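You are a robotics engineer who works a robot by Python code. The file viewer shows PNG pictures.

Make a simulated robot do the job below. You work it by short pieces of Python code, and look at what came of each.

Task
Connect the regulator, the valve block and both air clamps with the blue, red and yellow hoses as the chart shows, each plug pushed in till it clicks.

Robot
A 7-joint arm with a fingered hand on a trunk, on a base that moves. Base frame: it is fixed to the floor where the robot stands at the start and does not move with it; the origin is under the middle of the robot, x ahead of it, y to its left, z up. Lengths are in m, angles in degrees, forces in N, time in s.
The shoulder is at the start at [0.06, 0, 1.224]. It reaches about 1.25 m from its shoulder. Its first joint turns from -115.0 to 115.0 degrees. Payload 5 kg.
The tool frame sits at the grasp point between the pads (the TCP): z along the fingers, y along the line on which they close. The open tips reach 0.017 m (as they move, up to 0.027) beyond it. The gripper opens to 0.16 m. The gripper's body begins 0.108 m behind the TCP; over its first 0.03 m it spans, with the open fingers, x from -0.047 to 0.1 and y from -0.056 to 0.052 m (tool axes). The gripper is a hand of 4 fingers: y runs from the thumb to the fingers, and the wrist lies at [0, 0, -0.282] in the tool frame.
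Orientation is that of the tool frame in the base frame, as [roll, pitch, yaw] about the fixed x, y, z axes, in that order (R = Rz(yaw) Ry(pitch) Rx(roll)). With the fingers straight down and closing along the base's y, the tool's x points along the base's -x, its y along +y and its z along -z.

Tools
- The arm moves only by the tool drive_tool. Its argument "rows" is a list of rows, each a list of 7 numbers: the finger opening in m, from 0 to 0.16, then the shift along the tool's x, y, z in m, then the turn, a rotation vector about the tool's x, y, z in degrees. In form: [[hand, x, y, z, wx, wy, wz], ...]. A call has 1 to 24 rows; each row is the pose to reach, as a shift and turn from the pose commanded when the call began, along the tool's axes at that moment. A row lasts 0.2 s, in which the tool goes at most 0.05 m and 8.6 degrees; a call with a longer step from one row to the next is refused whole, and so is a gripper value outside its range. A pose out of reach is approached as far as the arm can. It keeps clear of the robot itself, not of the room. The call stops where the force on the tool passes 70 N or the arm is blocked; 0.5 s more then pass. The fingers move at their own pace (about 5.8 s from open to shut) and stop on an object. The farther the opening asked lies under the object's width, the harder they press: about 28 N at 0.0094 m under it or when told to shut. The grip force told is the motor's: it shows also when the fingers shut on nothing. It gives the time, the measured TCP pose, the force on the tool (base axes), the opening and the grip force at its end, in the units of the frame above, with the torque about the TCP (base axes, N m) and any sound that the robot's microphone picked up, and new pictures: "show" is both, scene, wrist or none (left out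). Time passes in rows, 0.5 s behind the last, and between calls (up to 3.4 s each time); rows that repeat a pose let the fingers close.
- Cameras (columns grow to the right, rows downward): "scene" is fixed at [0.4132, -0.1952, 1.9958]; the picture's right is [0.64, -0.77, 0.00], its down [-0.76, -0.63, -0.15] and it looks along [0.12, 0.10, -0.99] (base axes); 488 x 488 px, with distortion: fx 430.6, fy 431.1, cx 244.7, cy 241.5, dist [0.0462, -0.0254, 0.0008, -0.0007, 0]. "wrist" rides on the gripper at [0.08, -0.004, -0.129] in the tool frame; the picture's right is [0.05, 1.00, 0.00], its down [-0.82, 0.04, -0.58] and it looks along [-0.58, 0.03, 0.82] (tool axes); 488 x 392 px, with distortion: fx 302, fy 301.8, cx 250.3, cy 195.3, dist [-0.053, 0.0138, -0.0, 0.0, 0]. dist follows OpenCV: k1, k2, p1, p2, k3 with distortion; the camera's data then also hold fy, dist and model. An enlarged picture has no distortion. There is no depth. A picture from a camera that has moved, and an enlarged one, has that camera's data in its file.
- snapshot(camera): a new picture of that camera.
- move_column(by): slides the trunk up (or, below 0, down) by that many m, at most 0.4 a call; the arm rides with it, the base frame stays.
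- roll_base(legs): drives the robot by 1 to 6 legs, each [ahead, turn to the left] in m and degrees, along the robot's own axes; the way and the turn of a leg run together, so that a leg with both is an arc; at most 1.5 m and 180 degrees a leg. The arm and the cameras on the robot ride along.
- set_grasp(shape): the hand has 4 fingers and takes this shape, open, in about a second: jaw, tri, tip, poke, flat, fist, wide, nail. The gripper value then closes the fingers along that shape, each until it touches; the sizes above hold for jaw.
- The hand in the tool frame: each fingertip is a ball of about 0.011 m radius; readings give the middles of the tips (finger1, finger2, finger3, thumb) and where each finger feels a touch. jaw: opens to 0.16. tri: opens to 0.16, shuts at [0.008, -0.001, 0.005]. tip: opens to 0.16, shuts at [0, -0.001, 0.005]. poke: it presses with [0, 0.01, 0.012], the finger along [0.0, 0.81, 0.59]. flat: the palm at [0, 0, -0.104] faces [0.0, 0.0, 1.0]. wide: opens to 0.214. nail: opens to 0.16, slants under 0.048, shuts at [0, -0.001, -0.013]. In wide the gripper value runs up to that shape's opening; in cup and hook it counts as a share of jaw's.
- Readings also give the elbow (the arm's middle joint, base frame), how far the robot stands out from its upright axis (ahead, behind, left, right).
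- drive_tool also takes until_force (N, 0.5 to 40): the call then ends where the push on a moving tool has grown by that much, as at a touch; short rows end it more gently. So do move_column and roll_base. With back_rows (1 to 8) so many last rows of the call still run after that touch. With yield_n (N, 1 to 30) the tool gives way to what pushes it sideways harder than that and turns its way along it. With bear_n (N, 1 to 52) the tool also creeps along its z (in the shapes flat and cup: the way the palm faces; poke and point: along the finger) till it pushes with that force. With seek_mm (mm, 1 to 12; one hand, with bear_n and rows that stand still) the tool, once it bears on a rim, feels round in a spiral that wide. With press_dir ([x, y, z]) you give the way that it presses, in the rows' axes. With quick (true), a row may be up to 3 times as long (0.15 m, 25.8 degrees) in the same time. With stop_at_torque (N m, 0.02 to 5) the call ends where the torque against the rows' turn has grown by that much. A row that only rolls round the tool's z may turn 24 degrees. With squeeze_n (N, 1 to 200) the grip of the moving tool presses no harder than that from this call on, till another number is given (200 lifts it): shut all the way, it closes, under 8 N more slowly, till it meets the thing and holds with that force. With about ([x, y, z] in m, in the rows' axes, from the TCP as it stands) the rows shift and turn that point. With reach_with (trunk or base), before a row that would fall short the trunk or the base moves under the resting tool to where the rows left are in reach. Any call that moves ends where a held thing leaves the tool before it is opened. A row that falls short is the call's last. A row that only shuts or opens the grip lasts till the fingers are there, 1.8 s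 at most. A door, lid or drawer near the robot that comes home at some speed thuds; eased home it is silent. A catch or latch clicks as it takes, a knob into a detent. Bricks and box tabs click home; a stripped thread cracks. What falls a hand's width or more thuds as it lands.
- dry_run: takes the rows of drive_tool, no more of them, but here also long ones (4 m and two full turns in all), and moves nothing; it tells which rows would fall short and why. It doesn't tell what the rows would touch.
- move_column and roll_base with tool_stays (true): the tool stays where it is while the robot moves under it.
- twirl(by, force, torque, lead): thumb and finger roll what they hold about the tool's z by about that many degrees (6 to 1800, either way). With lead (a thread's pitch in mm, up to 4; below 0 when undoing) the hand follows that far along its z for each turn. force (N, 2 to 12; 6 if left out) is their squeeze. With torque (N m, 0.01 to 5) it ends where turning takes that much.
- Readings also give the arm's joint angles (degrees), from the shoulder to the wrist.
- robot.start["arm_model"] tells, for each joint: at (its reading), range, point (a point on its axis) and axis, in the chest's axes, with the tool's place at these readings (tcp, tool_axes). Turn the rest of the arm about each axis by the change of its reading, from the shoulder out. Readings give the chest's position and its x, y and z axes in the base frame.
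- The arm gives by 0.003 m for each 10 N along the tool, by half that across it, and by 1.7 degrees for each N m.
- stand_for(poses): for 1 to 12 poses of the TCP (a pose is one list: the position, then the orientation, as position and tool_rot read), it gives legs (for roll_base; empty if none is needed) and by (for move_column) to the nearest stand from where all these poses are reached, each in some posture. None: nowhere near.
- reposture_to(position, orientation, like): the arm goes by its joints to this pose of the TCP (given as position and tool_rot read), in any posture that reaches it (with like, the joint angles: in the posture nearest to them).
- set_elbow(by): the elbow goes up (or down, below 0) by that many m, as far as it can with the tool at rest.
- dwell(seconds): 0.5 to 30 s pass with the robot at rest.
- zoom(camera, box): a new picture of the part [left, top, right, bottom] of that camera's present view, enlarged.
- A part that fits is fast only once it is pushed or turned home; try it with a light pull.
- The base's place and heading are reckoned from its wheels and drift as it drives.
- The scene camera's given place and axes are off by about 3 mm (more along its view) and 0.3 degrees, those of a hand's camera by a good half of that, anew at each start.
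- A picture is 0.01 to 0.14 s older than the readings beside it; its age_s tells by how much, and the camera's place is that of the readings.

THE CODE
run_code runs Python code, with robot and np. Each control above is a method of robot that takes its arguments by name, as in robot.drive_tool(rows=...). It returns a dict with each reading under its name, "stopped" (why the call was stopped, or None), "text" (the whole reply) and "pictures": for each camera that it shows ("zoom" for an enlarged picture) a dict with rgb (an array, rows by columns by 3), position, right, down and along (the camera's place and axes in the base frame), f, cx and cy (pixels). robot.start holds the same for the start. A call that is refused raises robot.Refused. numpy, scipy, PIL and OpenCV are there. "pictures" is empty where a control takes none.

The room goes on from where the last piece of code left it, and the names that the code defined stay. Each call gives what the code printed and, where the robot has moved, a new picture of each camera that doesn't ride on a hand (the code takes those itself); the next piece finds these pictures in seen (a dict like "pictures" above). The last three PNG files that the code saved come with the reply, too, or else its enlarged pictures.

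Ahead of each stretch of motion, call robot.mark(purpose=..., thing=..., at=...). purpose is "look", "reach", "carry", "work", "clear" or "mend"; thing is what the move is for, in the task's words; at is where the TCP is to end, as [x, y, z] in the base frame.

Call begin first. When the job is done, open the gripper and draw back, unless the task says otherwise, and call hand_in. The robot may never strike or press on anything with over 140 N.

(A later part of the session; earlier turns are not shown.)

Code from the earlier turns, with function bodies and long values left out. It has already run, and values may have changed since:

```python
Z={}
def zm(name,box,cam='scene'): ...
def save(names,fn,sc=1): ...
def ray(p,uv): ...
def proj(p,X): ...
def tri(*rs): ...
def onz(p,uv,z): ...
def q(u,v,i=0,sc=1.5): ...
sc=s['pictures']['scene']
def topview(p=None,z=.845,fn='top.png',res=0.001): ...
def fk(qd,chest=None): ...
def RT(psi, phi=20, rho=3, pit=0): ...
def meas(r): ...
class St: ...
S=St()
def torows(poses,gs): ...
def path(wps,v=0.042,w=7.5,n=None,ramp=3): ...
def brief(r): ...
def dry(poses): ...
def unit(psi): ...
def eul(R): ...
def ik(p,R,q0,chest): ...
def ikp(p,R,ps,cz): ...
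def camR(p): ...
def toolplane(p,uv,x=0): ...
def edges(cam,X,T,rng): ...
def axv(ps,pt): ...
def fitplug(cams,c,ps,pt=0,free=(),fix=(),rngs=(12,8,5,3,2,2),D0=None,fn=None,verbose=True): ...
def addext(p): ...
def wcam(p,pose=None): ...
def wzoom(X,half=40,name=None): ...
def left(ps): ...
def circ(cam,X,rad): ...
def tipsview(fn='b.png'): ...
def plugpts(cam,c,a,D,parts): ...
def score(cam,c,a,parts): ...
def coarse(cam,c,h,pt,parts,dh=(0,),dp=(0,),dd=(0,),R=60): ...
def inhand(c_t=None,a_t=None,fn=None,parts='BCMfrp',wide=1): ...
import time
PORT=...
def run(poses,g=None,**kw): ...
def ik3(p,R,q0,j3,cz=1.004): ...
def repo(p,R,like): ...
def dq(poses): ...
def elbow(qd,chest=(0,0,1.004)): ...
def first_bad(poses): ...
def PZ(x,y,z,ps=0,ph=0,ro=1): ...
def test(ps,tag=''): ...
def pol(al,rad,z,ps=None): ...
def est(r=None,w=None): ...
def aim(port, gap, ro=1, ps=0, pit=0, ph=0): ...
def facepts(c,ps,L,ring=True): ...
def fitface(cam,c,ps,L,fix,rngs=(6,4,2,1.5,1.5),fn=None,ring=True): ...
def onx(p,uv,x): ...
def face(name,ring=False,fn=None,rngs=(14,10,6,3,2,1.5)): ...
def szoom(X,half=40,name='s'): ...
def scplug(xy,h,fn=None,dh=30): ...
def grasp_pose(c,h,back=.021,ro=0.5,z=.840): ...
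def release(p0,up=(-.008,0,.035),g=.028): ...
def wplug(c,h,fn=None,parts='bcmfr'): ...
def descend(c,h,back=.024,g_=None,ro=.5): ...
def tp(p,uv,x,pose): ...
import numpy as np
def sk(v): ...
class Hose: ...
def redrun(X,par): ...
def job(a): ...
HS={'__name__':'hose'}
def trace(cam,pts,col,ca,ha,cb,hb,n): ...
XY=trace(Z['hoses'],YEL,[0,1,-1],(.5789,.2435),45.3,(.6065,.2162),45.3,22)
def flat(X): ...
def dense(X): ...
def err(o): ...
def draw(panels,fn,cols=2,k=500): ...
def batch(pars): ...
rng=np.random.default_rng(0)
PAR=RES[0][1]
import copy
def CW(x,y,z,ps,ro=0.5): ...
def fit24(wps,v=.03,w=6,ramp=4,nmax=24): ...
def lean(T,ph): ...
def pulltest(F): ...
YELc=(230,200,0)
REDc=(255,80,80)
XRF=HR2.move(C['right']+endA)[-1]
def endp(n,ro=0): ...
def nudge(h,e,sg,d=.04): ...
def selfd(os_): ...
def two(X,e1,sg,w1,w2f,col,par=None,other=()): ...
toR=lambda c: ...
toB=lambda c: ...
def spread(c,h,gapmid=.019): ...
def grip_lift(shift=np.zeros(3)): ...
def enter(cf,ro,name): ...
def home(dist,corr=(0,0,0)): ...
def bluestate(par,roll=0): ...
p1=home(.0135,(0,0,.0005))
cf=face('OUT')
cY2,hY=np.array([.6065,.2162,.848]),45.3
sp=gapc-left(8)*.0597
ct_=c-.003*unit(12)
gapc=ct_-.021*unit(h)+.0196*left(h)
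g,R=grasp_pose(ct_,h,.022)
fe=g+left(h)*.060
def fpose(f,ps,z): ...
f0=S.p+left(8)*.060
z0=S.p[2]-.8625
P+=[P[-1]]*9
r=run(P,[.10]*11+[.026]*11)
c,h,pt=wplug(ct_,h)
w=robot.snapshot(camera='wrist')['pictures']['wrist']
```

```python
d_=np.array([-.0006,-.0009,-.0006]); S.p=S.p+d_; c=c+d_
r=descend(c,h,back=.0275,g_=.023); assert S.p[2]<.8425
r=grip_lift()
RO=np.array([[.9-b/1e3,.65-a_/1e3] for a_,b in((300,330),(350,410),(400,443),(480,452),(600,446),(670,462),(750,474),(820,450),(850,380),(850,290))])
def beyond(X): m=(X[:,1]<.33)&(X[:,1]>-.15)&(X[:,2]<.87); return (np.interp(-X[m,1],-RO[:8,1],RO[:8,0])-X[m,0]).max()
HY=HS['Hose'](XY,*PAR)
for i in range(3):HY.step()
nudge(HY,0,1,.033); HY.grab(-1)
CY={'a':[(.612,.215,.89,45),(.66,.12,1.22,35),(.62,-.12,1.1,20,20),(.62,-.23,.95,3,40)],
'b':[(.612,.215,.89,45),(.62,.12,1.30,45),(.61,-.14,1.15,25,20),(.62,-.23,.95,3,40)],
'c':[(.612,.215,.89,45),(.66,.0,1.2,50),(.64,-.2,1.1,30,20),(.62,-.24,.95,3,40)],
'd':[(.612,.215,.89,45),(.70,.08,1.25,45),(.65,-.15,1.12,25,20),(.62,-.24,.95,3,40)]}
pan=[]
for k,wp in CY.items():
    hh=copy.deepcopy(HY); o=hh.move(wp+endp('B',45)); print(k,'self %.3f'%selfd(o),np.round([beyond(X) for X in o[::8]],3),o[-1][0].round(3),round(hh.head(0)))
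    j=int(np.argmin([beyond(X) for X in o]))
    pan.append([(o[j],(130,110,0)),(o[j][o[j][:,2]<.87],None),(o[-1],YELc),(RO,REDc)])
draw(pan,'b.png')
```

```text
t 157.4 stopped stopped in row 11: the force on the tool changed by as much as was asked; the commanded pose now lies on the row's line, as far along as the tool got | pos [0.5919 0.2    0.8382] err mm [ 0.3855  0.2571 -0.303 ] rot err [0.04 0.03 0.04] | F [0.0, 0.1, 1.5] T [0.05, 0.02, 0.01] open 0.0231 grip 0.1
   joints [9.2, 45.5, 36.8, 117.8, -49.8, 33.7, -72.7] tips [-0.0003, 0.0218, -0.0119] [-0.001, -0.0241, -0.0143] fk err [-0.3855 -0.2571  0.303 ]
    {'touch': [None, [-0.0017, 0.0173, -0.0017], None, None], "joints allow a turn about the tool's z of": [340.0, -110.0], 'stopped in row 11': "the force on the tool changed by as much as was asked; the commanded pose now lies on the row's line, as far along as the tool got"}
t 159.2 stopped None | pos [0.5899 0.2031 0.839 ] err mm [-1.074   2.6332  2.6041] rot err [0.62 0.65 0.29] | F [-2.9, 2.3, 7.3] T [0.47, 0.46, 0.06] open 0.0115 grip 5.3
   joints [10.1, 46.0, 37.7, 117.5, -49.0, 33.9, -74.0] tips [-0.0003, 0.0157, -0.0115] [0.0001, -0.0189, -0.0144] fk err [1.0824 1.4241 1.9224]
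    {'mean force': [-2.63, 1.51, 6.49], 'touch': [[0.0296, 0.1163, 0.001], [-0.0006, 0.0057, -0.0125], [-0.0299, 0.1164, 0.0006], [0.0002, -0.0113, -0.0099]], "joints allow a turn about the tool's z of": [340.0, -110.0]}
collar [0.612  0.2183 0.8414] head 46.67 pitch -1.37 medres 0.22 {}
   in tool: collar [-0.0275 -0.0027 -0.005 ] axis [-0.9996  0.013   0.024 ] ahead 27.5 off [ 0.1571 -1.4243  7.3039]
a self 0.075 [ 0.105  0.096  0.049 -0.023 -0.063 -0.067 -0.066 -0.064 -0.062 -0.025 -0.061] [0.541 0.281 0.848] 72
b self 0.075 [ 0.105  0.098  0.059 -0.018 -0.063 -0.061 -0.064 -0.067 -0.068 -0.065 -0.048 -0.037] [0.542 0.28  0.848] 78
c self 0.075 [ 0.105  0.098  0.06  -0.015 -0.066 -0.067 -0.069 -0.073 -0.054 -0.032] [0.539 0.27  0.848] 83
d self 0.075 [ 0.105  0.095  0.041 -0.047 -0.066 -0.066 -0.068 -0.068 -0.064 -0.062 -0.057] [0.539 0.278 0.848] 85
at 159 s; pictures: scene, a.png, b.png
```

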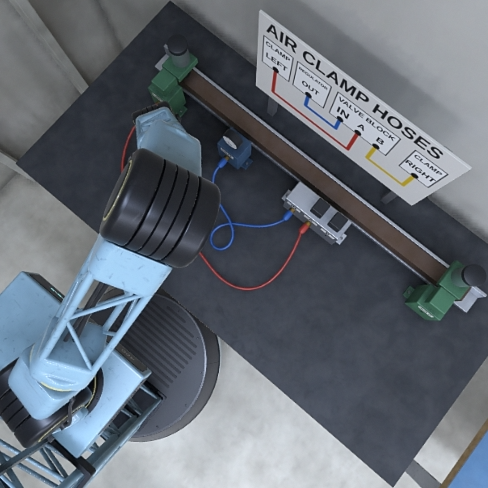

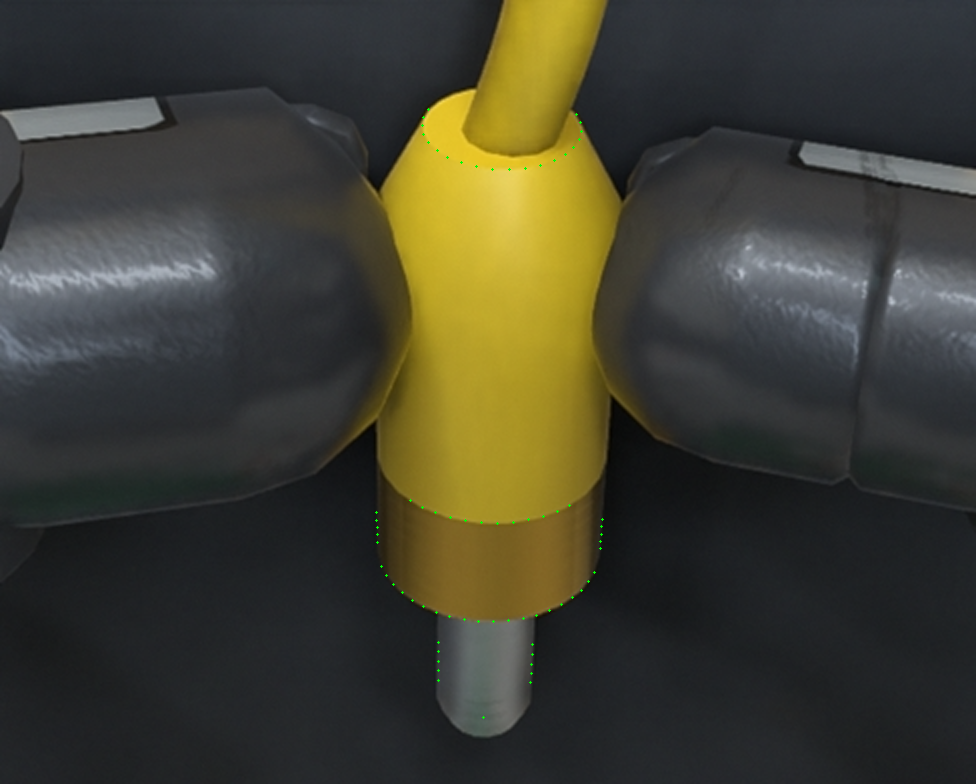

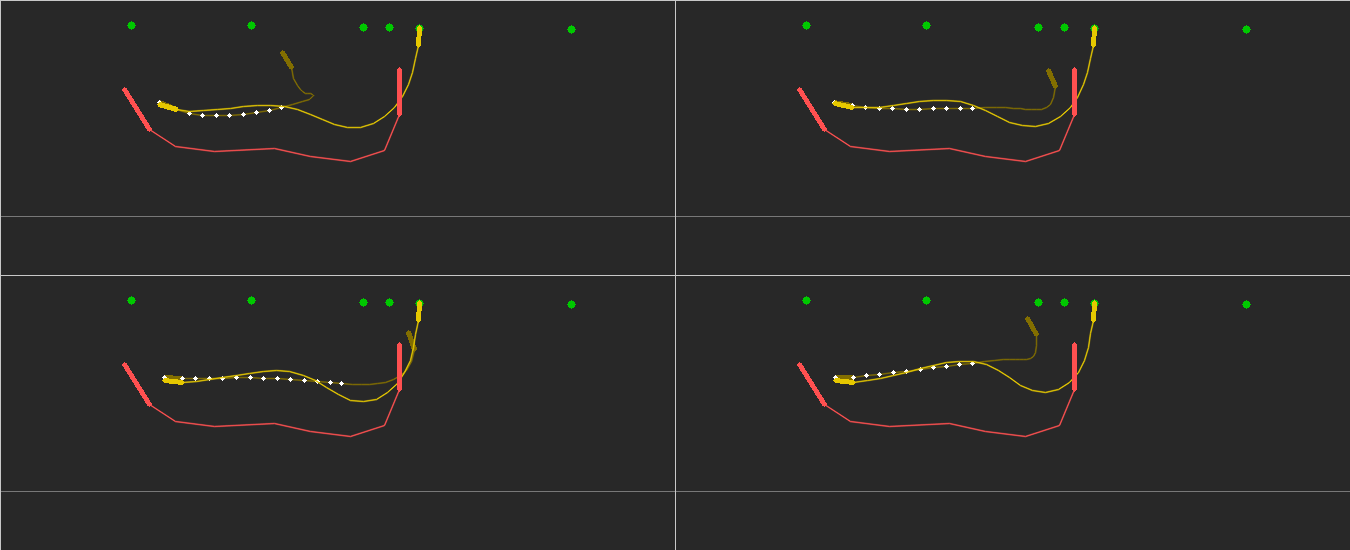

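```python
PORT['B']=np.array([.697,-.2342,.8805]); T=aim(PORT['B'],.02,ro=45,ps=0)
robot.mark(purpose='carry',thing='yellow hose plug to port B',at=list(map(float,T[0])))
P=path([CW(.613,.215,.90,46),CW(.64,.17,1.06,44),CW(.69,.02,1.26,40)],v=.032,ramp=4)
r=run(P,0.0,show='wrist'); print(est(r,r['pictures']['wrist'])[0]-S.p)
inhand(parts='CMfrp'); zm('y',[100,130,290,320]); save([r['pictures']['wrist']['rgb'],'y'],'a.png',1.5)
```

```text
t 163.6 stopped None | pos [0.6675 0.0052 1.2561] err mm [0.2769 0.7746 1.0608] rot err [-0.28  0.02  0.  ] | F [-0.7, 0.3, -0.2] T [0.0, 0.01, -0.02] open 0.011 grip 6.0
   joints [45.9, 22.2, 60.6, 94.6, -19.7, 75.3, -111.9] tips [-0.0003, 0.0157, -0.0115] [0.0001, -0.0189, -0.0144] fk err [ 1.486   0.1957 -0.2989]
    {'touch': [None, [-0.0005, 0.0066, -0.0113], None, [-0.0005, -0.0091, -0.0114]], "joints allow a turn about the tool's z of": [300.0, -100.0]}
[0.0007 0.0005 0.0006]
collar [0.6885 0.0185 1.2634] head 40.60 pitch 0.84 medres 0.25 {}
   in tool: collar [-0.0253 -0.0028 -0.0084] axis [-0.9998  0.0106 -0.0147] ahead 25.1 off [-0.0886 -1.501   4.9657]
at 165 s; pictures: scene, a.png
```

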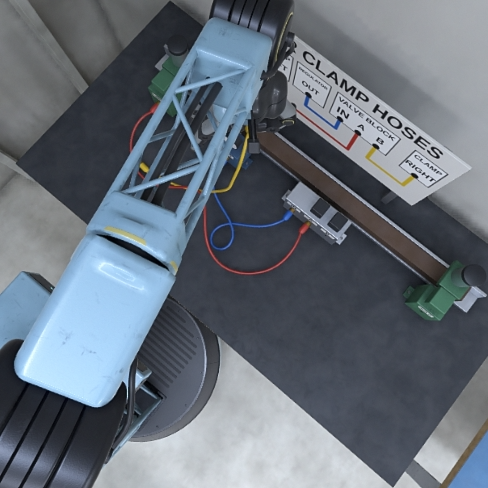

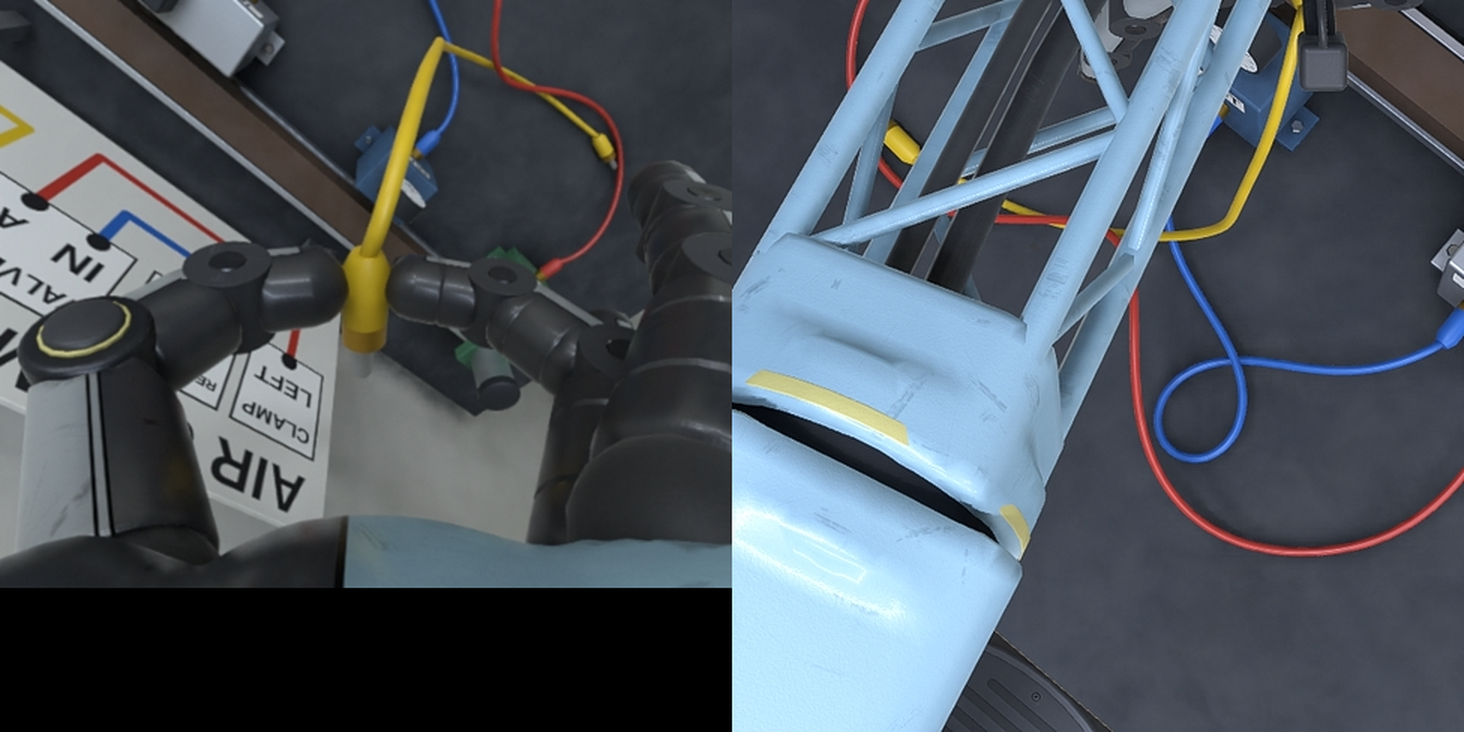

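```python
zm('wx',[275,0,435,128],'wrist'); Z['wx']=wcam(Z['wx']); zm('sx',[130,140,240,250]); save(['wx'],'a.png',2); save(['sx'],'b.png',2)
```

```text
at 165 s; pictures: a.png, b.png
```

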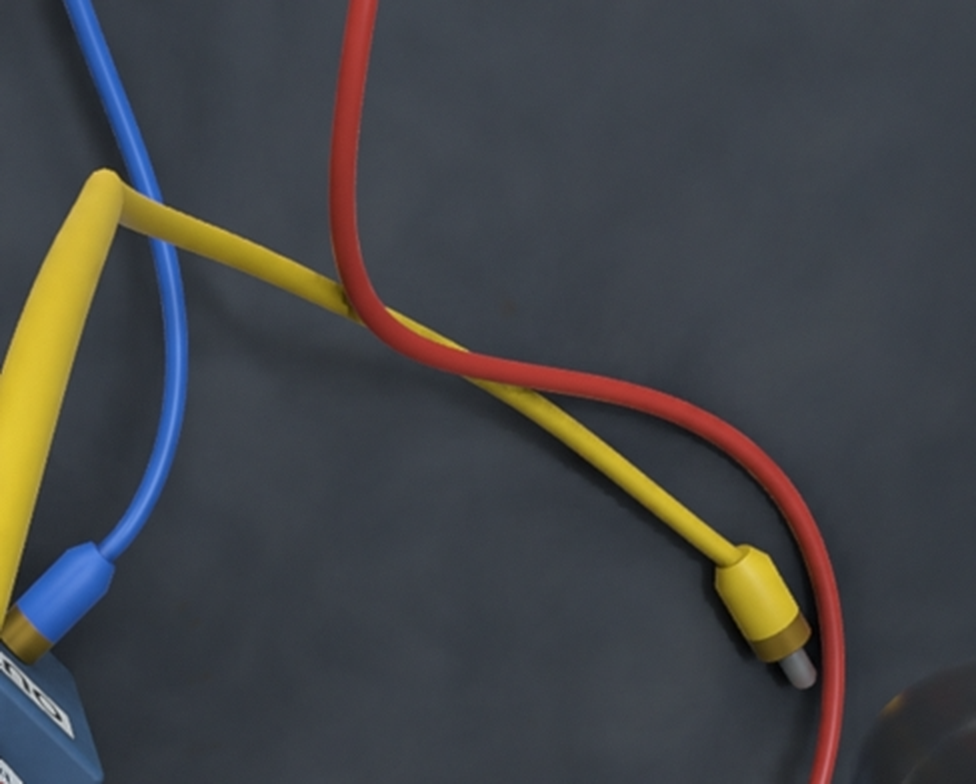

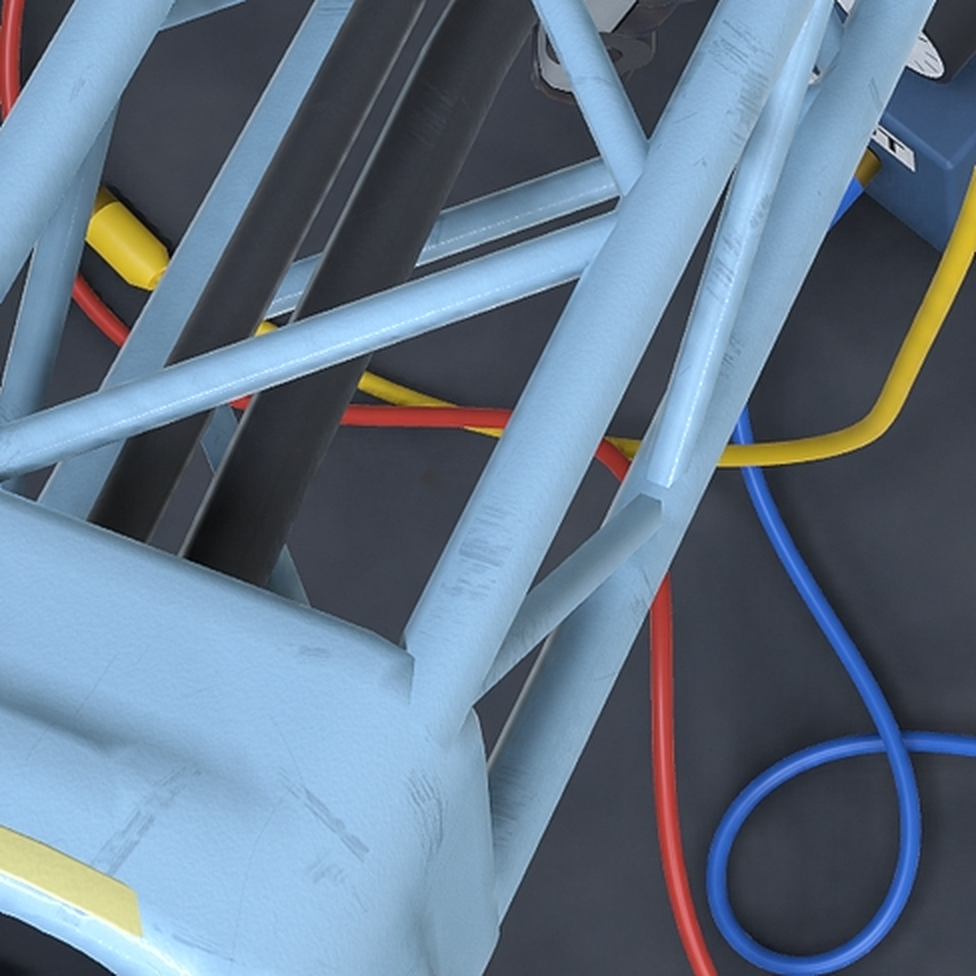

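```python
print(onz(Z['wx'],q(788,645,0,2),.848),onz(Z['wx'],q(735,560,0,2),.848))
print('red',[onz(Z['wx'],q(*u,0,2),z).round(3) for u,z in(((832,700),.85),((810,540),.845),((720,435),.85))])
HY1=copy.deepcopy(HY); X=HY1.move([(.613,.215,.90,46),(.64,.17,1.06,44),(.69,.02,1.26,40)])[-1]; print(X[0],HY1.head(0)); print(X[2:14:2])
pan=[]
for top in((.75,.02,1.33,35),(.77,.04,1.35,30),(.76,-.02,1.33,35),(.77,.06,1.38,25)):
    hh=copy.deepcopy(HY1); X=hh.move([top])[-1]; c0_=X[0].copy(); o=hh.move([(.67,-.15,1.15,20,20),(.62,-.235,.95,3,40)]+endp('B',45))
    print(top,c0_.round(3),X[8].round(3),'end',o[-1][0].round(3),round(hh.head(0)))
    pan.append([(X,(130,110,0)),(o[-1],YELc),(RO,REDc)])
draw(pan,'b.png')
```

```text
[0.5419 0.2852 0.848 ] [0.5393 0.25   0.848 ]
red [array([0.542, 0.31 , 0.85 ]), array([0.52 , 0.263, 0.845]), array([0.524, 0.214, 0.85 ])]
[0.5415 0.28   0.8483] 88.738337327834
[[0.5444 0.2172 0.8482]
 [0.5556 0.1649 0.8565]
 [0.5687 0.1158 0.8753]
 [0.5818 0.0703 0.9015]
 [0.5926 0.0311 0.9369]
 [0.6006 0.0012 0.9806]]
(0.75, 0.02, 1.33, 35) [0.54  0.28  0.848] [0.624 0.114 0.969] end [0.543 0.272 0.848] 86
(0.77, 0.04, 1.35, 30) [0.554 0.287 0.848] [0.619 0.135 0.993] end [0.542 0.272 0.848] 87
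(0.76, -0.02, 1.33, 35) [0.562 0.262 0.848] [0.621 0.094 0.978] end [0.55  0.251 0.848] 86
(0.77, 0.06, 1.38, 25) [0.56  0.276 0.848] [0.62  0.146 1.016] end [0.546 0.262 0.848] 86
at 165 s; pictures: b.png
```

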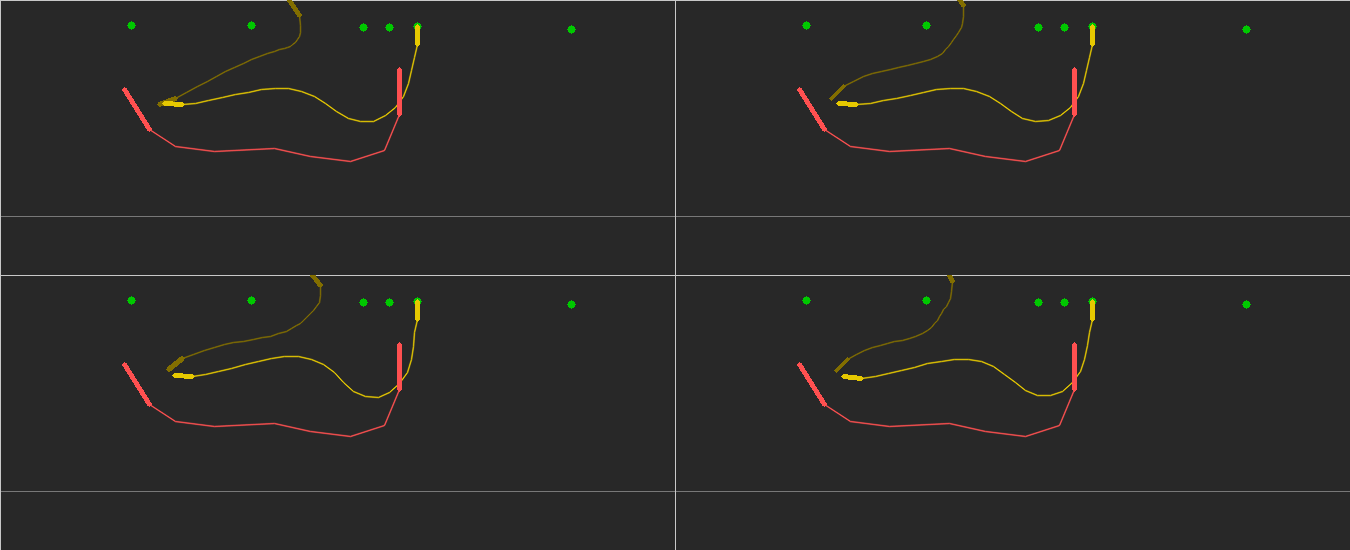

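```python
P=path([CW(.77,-.03,1.37,30)],v=.026,ramp=3)
r=run(P,0.0,show='wrist'); print(est(r,r['pictures']['wrist'])[0]-S.p)
zm('y',[100,100,290,290]); save([r['pictures']['wrist']['rgb'],'y'],'a.png',1.5)
```

```text
t 166.8 stopped None | pos [ 0.7469 -0.0394  1.3624] err mm [0.2676 0.7325 0.7272] rot err [ 0.05 -0.09  0.2 ] | F [-0.7, 1.4, -0.5] T [-0.02, 0.01, 0.01] open 0.011 grip 5.6
   joints [36.1, 29.7, 54.5, 68.9, -23.3, 92.7, -106.8] tips [-0.0003, 0.0157, -0.0115] [0.0001, -0.0189, -0.0144] fk err [1.3063 1.0875 0.254 ]
    {'touch': [None, [0.0005, 0.0054, -0.0123], None, [0.0003, -0.0084, -0.0107]], "joints allow a turn about the tool's z of": [300.0, -90.0]}
[0.001  0.0012 0.0005]
at 167 s; pictures: scene, a.png
```

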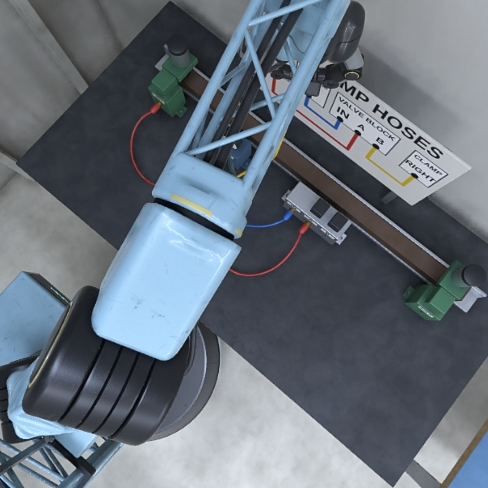

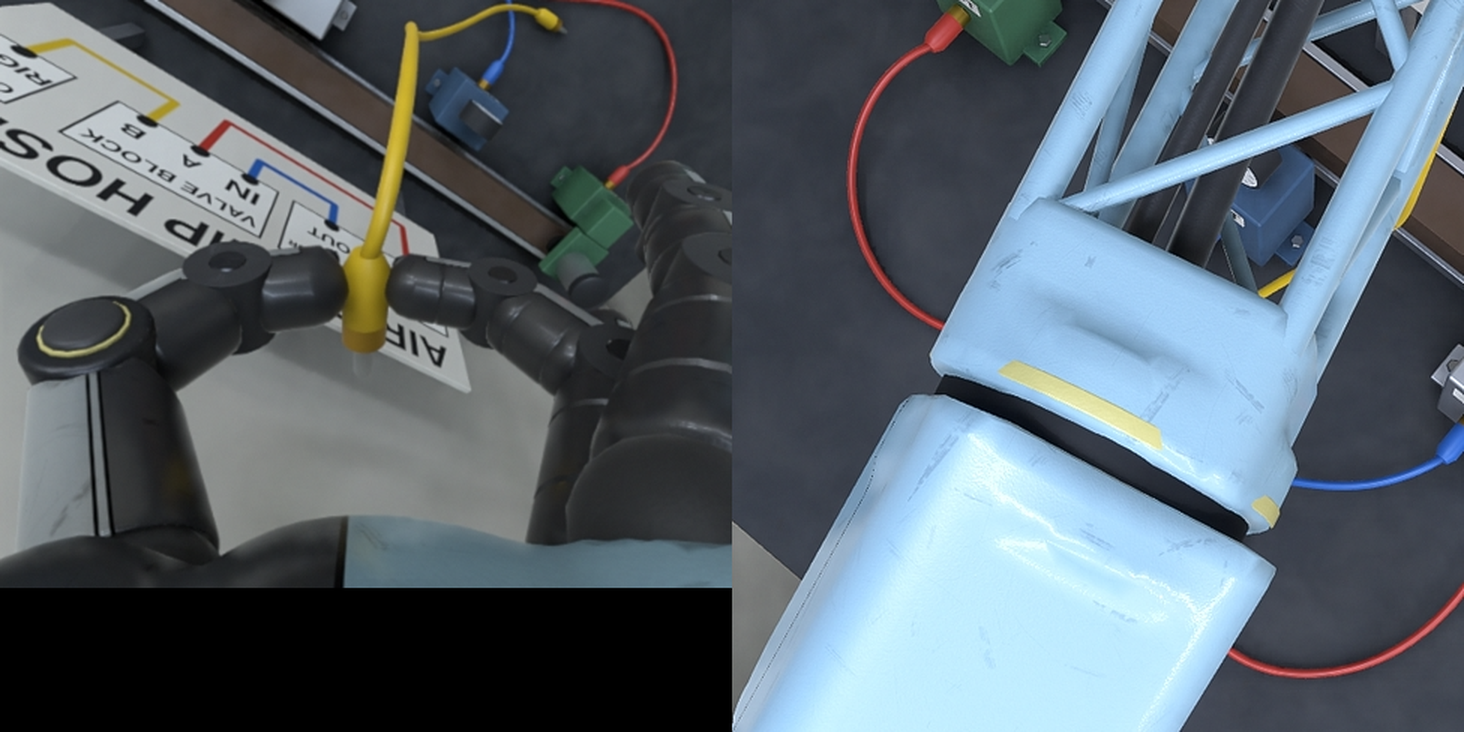

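```python
zm('wx',[310,0,430,96],'wrist'); Z['wx']=wcam(Z['wx']); save(['wx'],'a.png',2)
w=wcam(r['pictures']['wrist']); yc=onz(w,q(557,25),.848); print(yc,onz(w,q(538,12),.855))
RO2=np.array([onz(w,q(*u),.845)[:2] for u in((655,140),(673,80),(660,30),(620,5),(575,0))]); print(RO2)
inhand(np.array([-.0275,-.003,-.005]),np.array([-1.,0,0]),parts='CMfrp',fn='c.png')
BO=np.array([[.9-b/1e3,.65-a_/1e3] for a_,b in((550,240),(560,275),(600,305),(670,332),(705,380),(678,413),(647,380),(670,335),(730,298),(773,240))])
HY2=copy.deepcopy(HY1); HY2.move([(.77,-.03,1.37,30)]); print(HY2.X()[0],HY2.head(0))
keep=(HY2.cur.copy(),HY2.rel.copy()); HY2.grab(0); HY2.move([(yc[0],yc[1],.848,88)]); del HY2.hold[0]; HY2.e=-1; HY2.cur,HY2.rel=keep
pan=[]
for wp in([(.67,-.15,1.15,20,20),(.62,-.235,.95,3,40)],[(.66,-.05,1.12,15,10),(.61,-.2,.97,0,35)],[(.64,-.08,1.12,-5,15),(.61,-.2,.97,-10,35)],[(.70,-.08,1.15,0,15),(.63,-.2,.99,-10,35)]):
    hh=copy.deepcopy(HY2); o=hh.move(wp+endp('B',45)); print('end',o[-1][0].round(3),round(hh.head(0)))
    pan.append([(o[len(o)//2],(130,110,0)),(o[-1],YELc),(RO2,None),(BO,None)])
draw(pan,'b.png')
```

```text
[0.592 0.135 0.848] [0.5959 0.103  0.855 ]
[[0.6156 0.3611]
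 [0.5494 0.3146]
 [0.5211 0.2501]
 [0.5317 0.1856]
 [0.5596 0.1349]]
collar [ 0.7711 -0.0292  1.3684] head 30.46 pitch 0.53 medres 0.18 {}
   in tool: collar [-0.0267 -0.0027 -0.0067] axis [-0.9999  0.0082 -0.0093] ahead 26.5 off [-0.0706 -1.3141  6.476 ]
[0.5849 0.2078 0.8484] 128.54723436904328
end [0.576 0.126 0.848] 87
end [0.579 0.124 0.848] 104
end [0.582 0.125 0.848] 101
end [0.579 0.122 0.848] 108
at 167 s; pictures: a.png, c.png, b.png
```

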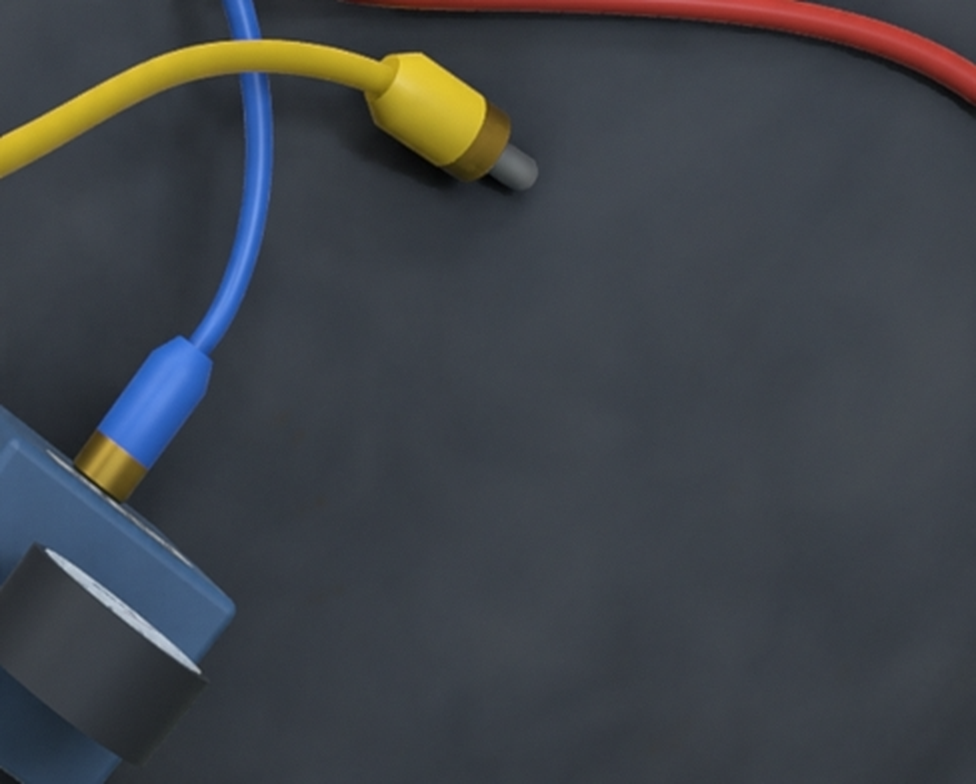

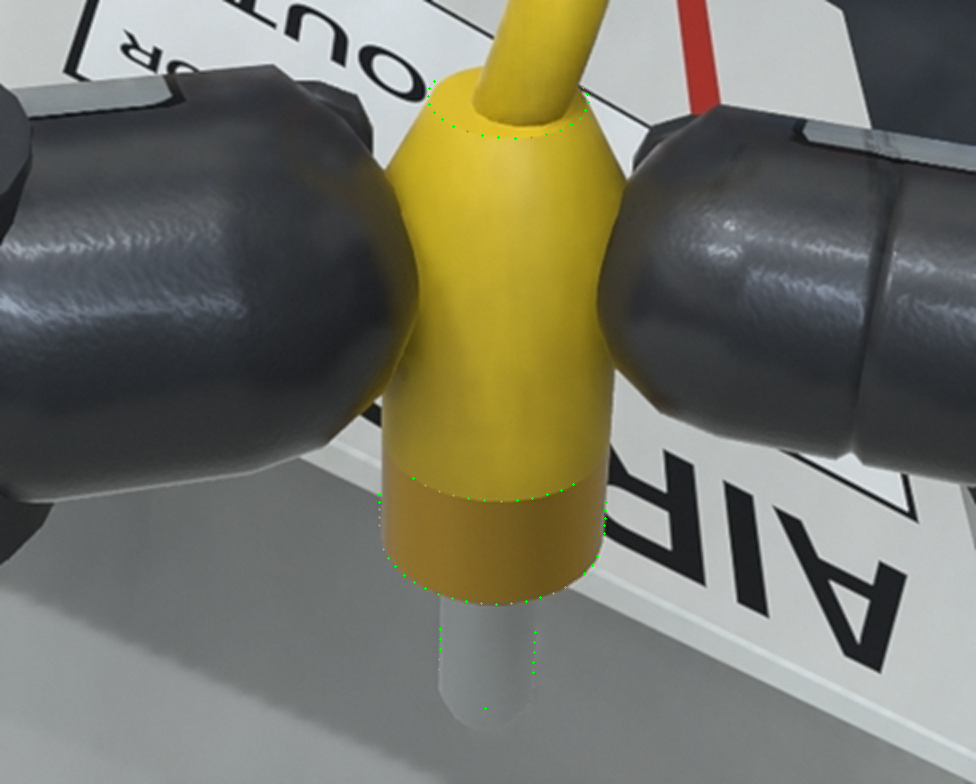

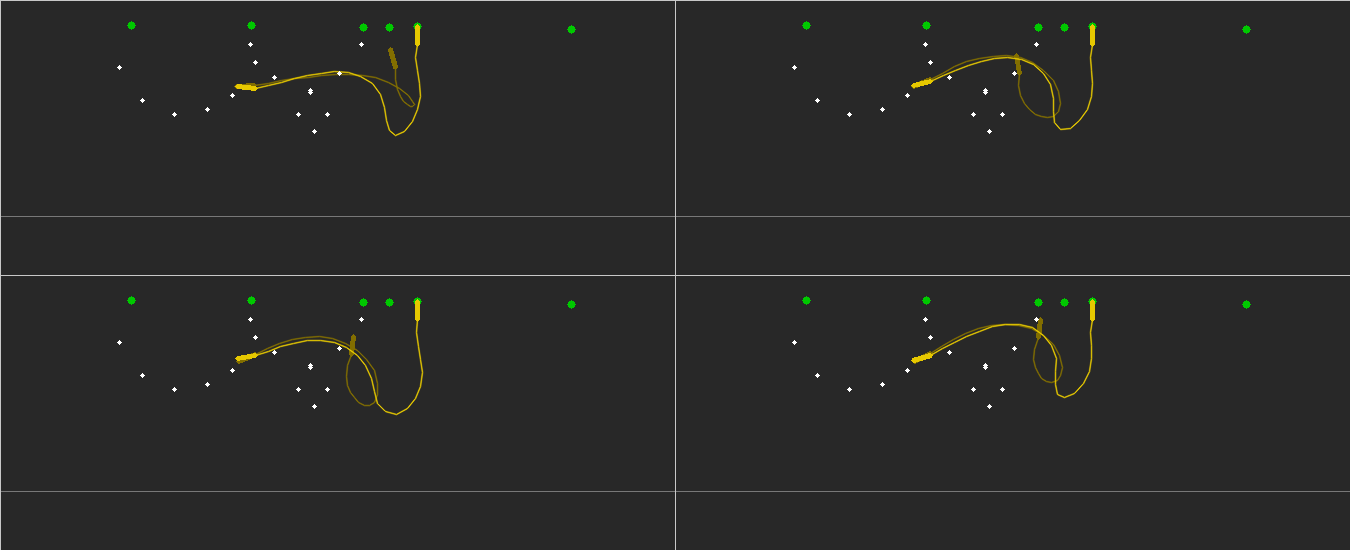

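```python
def ystate(par):
    hh=HS['Hose'](XY,*par)
    for i in range(3):hh.step()
    nudge(hh,0,1,.033); hh.grab(-1); hh.move([(.613,.215,.90,46),(.64,.17,1.06,44),(.69,.02,1.26,40)]); hh.move([(.77,-.03,1.37,30)]); return hh
PARS=[PAR,(.107,1.2,.5,1,.55)]; YS=[ystate(p) for p in PARS]
for hh in YS:
    print(hh.X()[:2].round(3),hh.head(0))
    X=hh.move([(.66,0,1.52,20)]); [hh.step() for i in range(15)]; print('hang',hh.X()[:2].round(3))
    o=hh.move([(.64,-.45,1.52,0)]); [hh.step() for i in range(15)]; print('hang',hh.X()[:2].round(3))
pan=[]
for wp in([(.64,-.47,1.40,0),(.54,-.36,1.15,0,10),(.58,-.25,.97,0,35)],[(.60,-.45,1.40,0),(.58,-.34,1.15,0,10),(.6,-.25,.97,0,35)],[(.60,-.47,1.40,-20),(.48,-.40,1.15,-25,10),(.56,-.25,.97,-10,35)]):
  for h0 in YS:
    hh=copy.deepcopy(h0); o=hh.move(wp+endp('B',45)); hh.grab(0); c_=hh.cur.copy()
    o2=hh.move([(c_[0],c_[1],.89,c_[3]),(.6,-.53,.92,c_[3]*.2)]+endp('RIGHT')); print('end',c_.round(3),'self %.3f %.3f'%(selfd(o),selfd(o2)))
    pan.append([(o[-1],(130,110,0)),(o2[-1],YELc),(XRF,REDc)])
draw(pan,'b.png')
```

```text
[[0.585 0.208 0.848]
 [0.605 0.183 0.865]] 128.54723436904328
hang [[ 0.601 -0.021  0.893]
 [ 0.599 -0.015  0.929]]
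hang [[ 0.573 -0.45   0.895]
 [ 0.576 -0.443  0.93 ]]
[[0.583 0.185 0.848]
 [0.598 0.162 0.872]] 121.74722276681042
hang [[ 0.588 -0.023  0.901]
 [ 0.588 -0.014  0.936]]
hang [[ 0.569 -0.446  0.899]
 [ 0.57  -0.438  0.934]]
end [  0.542  -0.472   0.848 -50.881   0.   ] self 0.002 0.001
end [  0.535  -0.473   0.848 -53.722   0.   ] self 0.001 0.001
end [  0.531  -0.47    0.848 -53.888   0.   ] self 0.002 0.001
end [  0.528  -0.467   0.848 -55.264   0.   ] self 0.002 0.001
end [  0.535  -0.462   0.848 -52.193   0.   ] self 0.002 0.001
end [  0.523  -0.461   0.848 -56.608   0.   ] self 0.002 0.001
at 167 s; pictures: b.png
```

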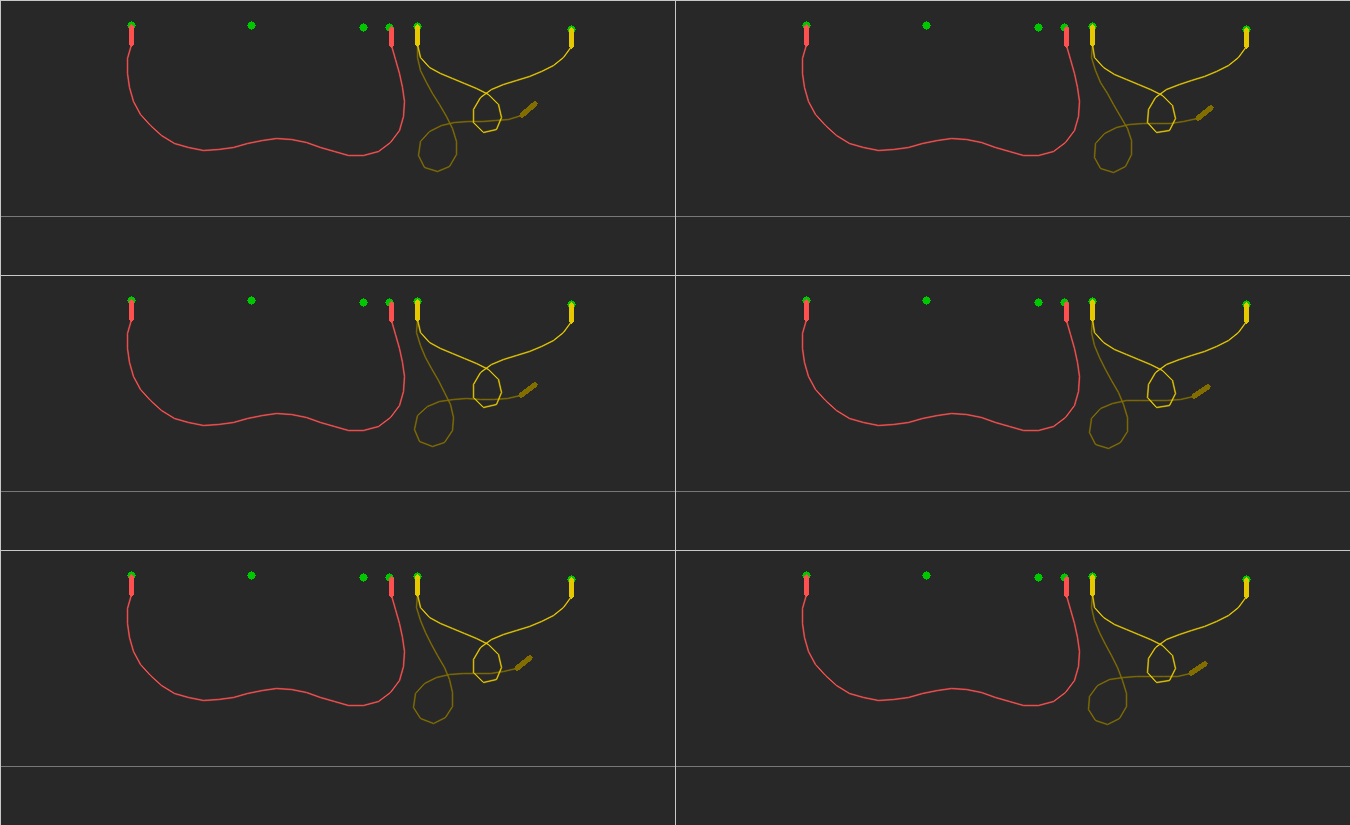

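```python
def trial(wp,first,h0):
    hh=copy.deepcopy(h0); second='RIGHT' if first=='B' else 'B'; ro={'B':45,'RIGHT':0}
    o=hh.move(wp+endp(first,ro[first])); hh.grab(0); c_=hh.cur.copy()
    o2=hh.move([(c_[0],c_[1],.89,c_[3]),(.6,PORT[second][1],.93,c_[3]*.2,ro[second]*.7)]+endp(second,ro[second]))
    return c_,min(selfd(o[::2]),selfd(o2[::2])),o,o2
t0=time.time(); TR=[]
while time.time()-t0<70:
    y0=rng.uniform(-.66,-.45);x0=rng.uniform(.48,.64);h0_=rng.uniform(-40,60)
    wp=[(x0,y0,1.47,h0_),(rng.uniform(.48,.64),rng.uniform(y0,-.22),1.18,h0_*rng.uniform(.3,1.1),12),(.6,-.25,.97,h0_*.15,35)]
    c_,sd,_,_=trial(wp,'B',YS[1]); TR.append((sd,c_,wp))
TR.sort(key=lambda x:-x[0]); print(len(TR),sum(t[0]>.04 for t in TR))
for sd,c_,wp in TR[:12]: c3,sd3,_,_=trial(wp,'B',YS[0]); print(round(sd,3),round(sd3,3),c_[[0,1,3]].round(2),np.round(wp[0],2),np.round(wp[1],2))
```

```text
114 43
0.085 0.087 [  0.54  -0.69 -62.72] [ 0.62 -0.62  1.47 48.9 ] [ 0.49 -0.62  1.18 26.12 12.  ]
0.084 0.087 [  0.45  -0.69 -80.41] [ 0.53 -0.64  1.47 39.01] [ 0.52 -0.61  1.18 33.03 12.  ]
0.084 0.087 [  0.43  -0.69 -84.14] [ 0.49 -0.62  1.47 51.67] [ 0.5  -0.58  1.18 55.63 12.  ]
0.084 0.087 [  0.48  -0.61 -56.88] [ 0.56 -0.58  1.47 27.17] [ 0.54 -0.56  1.18 29.11 12.  ]
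0.084 0.087 [  0.44  -0.69 -88.17] [ 0.51 -0.65  1.47 37.3 ] [ 0.48 -0.41  1.18 16.9  12.  ]
0.083 0.087 [  0.52  -0.64 -67.56] [ 0.58 -0.59  1.47 53.58] [ 0.49 -0.39  1.18 25.6  12.  ]
0.083 0.087 [  0.51  -0.66 -61.58] [ 0.57 -0.61  1.47 39.54] [ 0.53 -0.52  1.18 34.81 12.  ]
0.083 0.087 [  0.48  -0.56 -48.31] [ 0.52 -0.5   1.47 53.8 ] [ 0.48 -0.45  1.18 26.55 12.  ]
0.083 0.086 [  0.54  -0.53 -24.19] [ 0.61 -0.49  1.47 36.42] [ 0.52 -0.49  1.18 30.1  12.  ]
0.083 0.086 [  0.47  -0.55 -48.53] [ 0.53 -0.5   1.47 36.78] [ 0.48 -0.46  1.18 18.66 12.  ]
0.083 0.087 [  0.48  -0.52 -38.88] [ 0.54 -0.47  1.47 44.19] [ 0.56 -0.45  1.18 29.13 12.  ]
0.082 0.086 [  0.5   -0.65 -70.25] [ 0.56 -0.6   1.47 45.33] [ 0.51 -0.42  1.18 34.72 12.  ]
at 167 s; pictures: none, as the robot has not moved
```

```python
W1=[(.69,.03,1.51,38),(.66,-.2,1.53,42),(.575,-.51,1.50,45)]; W2=[(.52,-.47,1.18,32,12),(.6,-.25,.97,7,35)]
for p in PARS:
    hh=ystate(p); o=hh.move(W1); c_,sd,_,_=trial(W2,'B',hh); print(c_.round(3),sd.round(3),[x[0].round(2) for x in o[10::12]])
P=fit24([CW(*x) for x in W1],v=.034,ramp=4)
T=aim(PORT['B'],.02,ro=45,ps=0); test(P[1::2]+[CW(*x) for x in W2]+[T])
r=run(P,0.0,show='wrist'); print(r['elbow']); save([r['pictures']['wrist']['rgb']],'a.png',1.5)
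```

```text
[  0.515  -0.568   0.848 -32.646   0.   ] 0.086 [array([0.65, 0.01, 0.87]), array([ 0.63, -0.06,  0.9 ]), array([ 0.61, -0.23,  0.9 ]), array([ 0.58, -0.38,  0.9 ]), array([ 0.54, -0.52,  0.88])]
[  0.503  -0.57    0.848 -43.948   0.   ] 0.083 [array([ 0.64, -0.01,  0.87]), array([ 0.62, -0.07,  0.9 ]), array([ 0.6 , -0.24,  0.91]), array([ 0.57, -0.38,  0.9 ]), array([ 0.53, -0.52,  0.88])]
 ok
t 172.5 stopped None | pos [ 0.5559 -0.5239  1.4937] err mm [1.705  3.0072 0.3953] rot err [-0.5  -0.21 -0.2 ] | F [-0.3, -0.4, -0.6] T [0.03, 0.01, -0.02] open 0.0109 grip 6.6
   joints [59.6, 36.8, 39.6, 32.6, -25.1, 115.3, -172.2] tips [-0.0003, 0.0157, -0.0115] [0.0001, -0.0189, -0.0144] fk err [ 2.0488  2.0393 -0.7536]
    {'touch': [None, [0.0, 0.0061, -0.0111], None, [-0.0001, -0.0091, -0.0111]], "joints allow a turn about the tool's z of": [360.0, 0.0]}
[0.2477, -0.266, 1.5421]
at 172 s; pictures: scene, a.png
```

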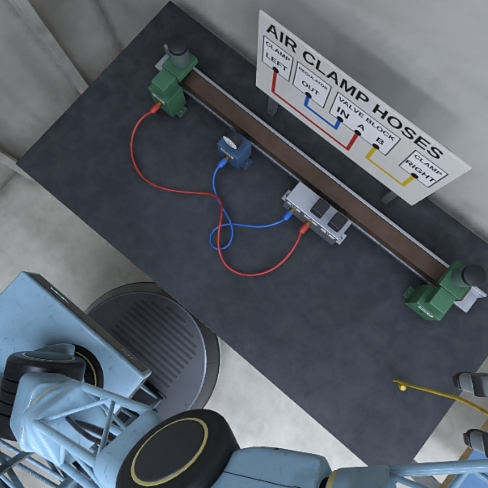

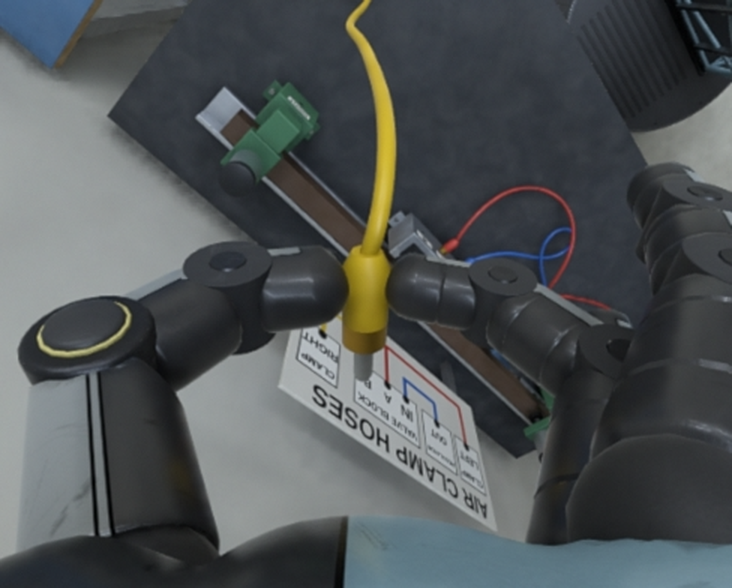

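```python
print(onz(sc,(402,387),.9))
zm('y',[370,350,450,430]); save(['y'],'c.png',1.2)
im=robot.snapshot(camera='scene')['pictures']['scene']['rgb'].astype(int); m=(im[...,0]>170)&(im[...,1]>140)&(im[...,2]<90); m[:330]=0; m[:,:330]=0; m[440:]=0; m[:,440:]=0
v,u=np.nonzero(m); print(len(u),onz(sc,(u.mean(),v.mean()),.9))
```

```text
[ 0.5116 -0.6081  0.9   ]
1 [ 0.5127 -0.5146  0.9   ]
at 176 s; pictures: c.png
```

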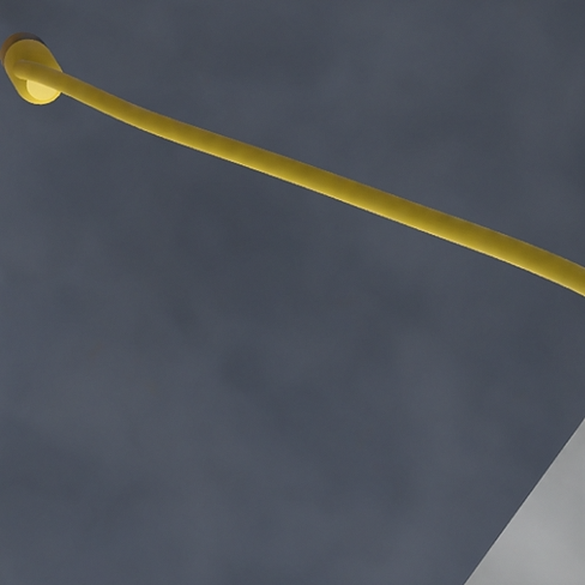

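```python
P=fit24([CW(*x) for x in W2]+[T],v=.036,ramp=6)
r=run(P,0.0,show='wrist'); print(est(r,r['pictures']['wrist'])[0]-S.p,r['fingertips'])
inhand(np.array([-.0272,-.003,-.0055]),np.array([-1.,0,0]),parts='CMfrp',fn='b.png'); cf=face('B',ring=True); save([r['pictures']['wrist']['rgb'],'f'],'a.png',1.5); topview()
```

```text
t 184.8 stopped None | pos [ 0.6356 -0.2269  0.8793] err mm [2.3046 0.6617 1.3149] rot err [-0.2  -0.01  0.16] | F [-0.7, -0.4, -0.1] T [-0.06, 0.0, 0.01] open 0.0109 grip 5.8
   joints [60.8, 58.9, 35.9, 93.3, 6.7, 61.3, -127.1] tips [-0.0003, 0.0157, -0.0115] [0.0001, -0.0189, -0.0144] fk err [ 2.3566 -0.2245  0.2928]
    {'touch': [None, [-0.0005, 0.0062, -0.0116], None, [0.0, -0.0087, -0.0107]], "joints allow a turn about the tool's z of": [340.0, -90.0]}
[0.002  0.0001 0.0011] [[0.0297, 0.0951, 0.004], [-0.0003, 0.0157, -0.0115], [-0.0305, 0.0948, 0.0037], [0.0001, -0.0189, -0.0144]]
collar [ 0.6611 -0.2329  0.8794] head 0.07 pitch 0.13 medres 0.24 {}
   in tool: collar [-0.0278 -0.0026 -0.005 ] axis [-0.9999  0.0107 -0.0099] ahead 27.6 off [-0.0947 -1.2637  8.2057]
face [ 695.26 -233.64  878.94] head -0.19 [42.   17.04 26.09  4.07] res 0.02
at 185 s; pictures: scene, b.png, a.png, top.png
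```

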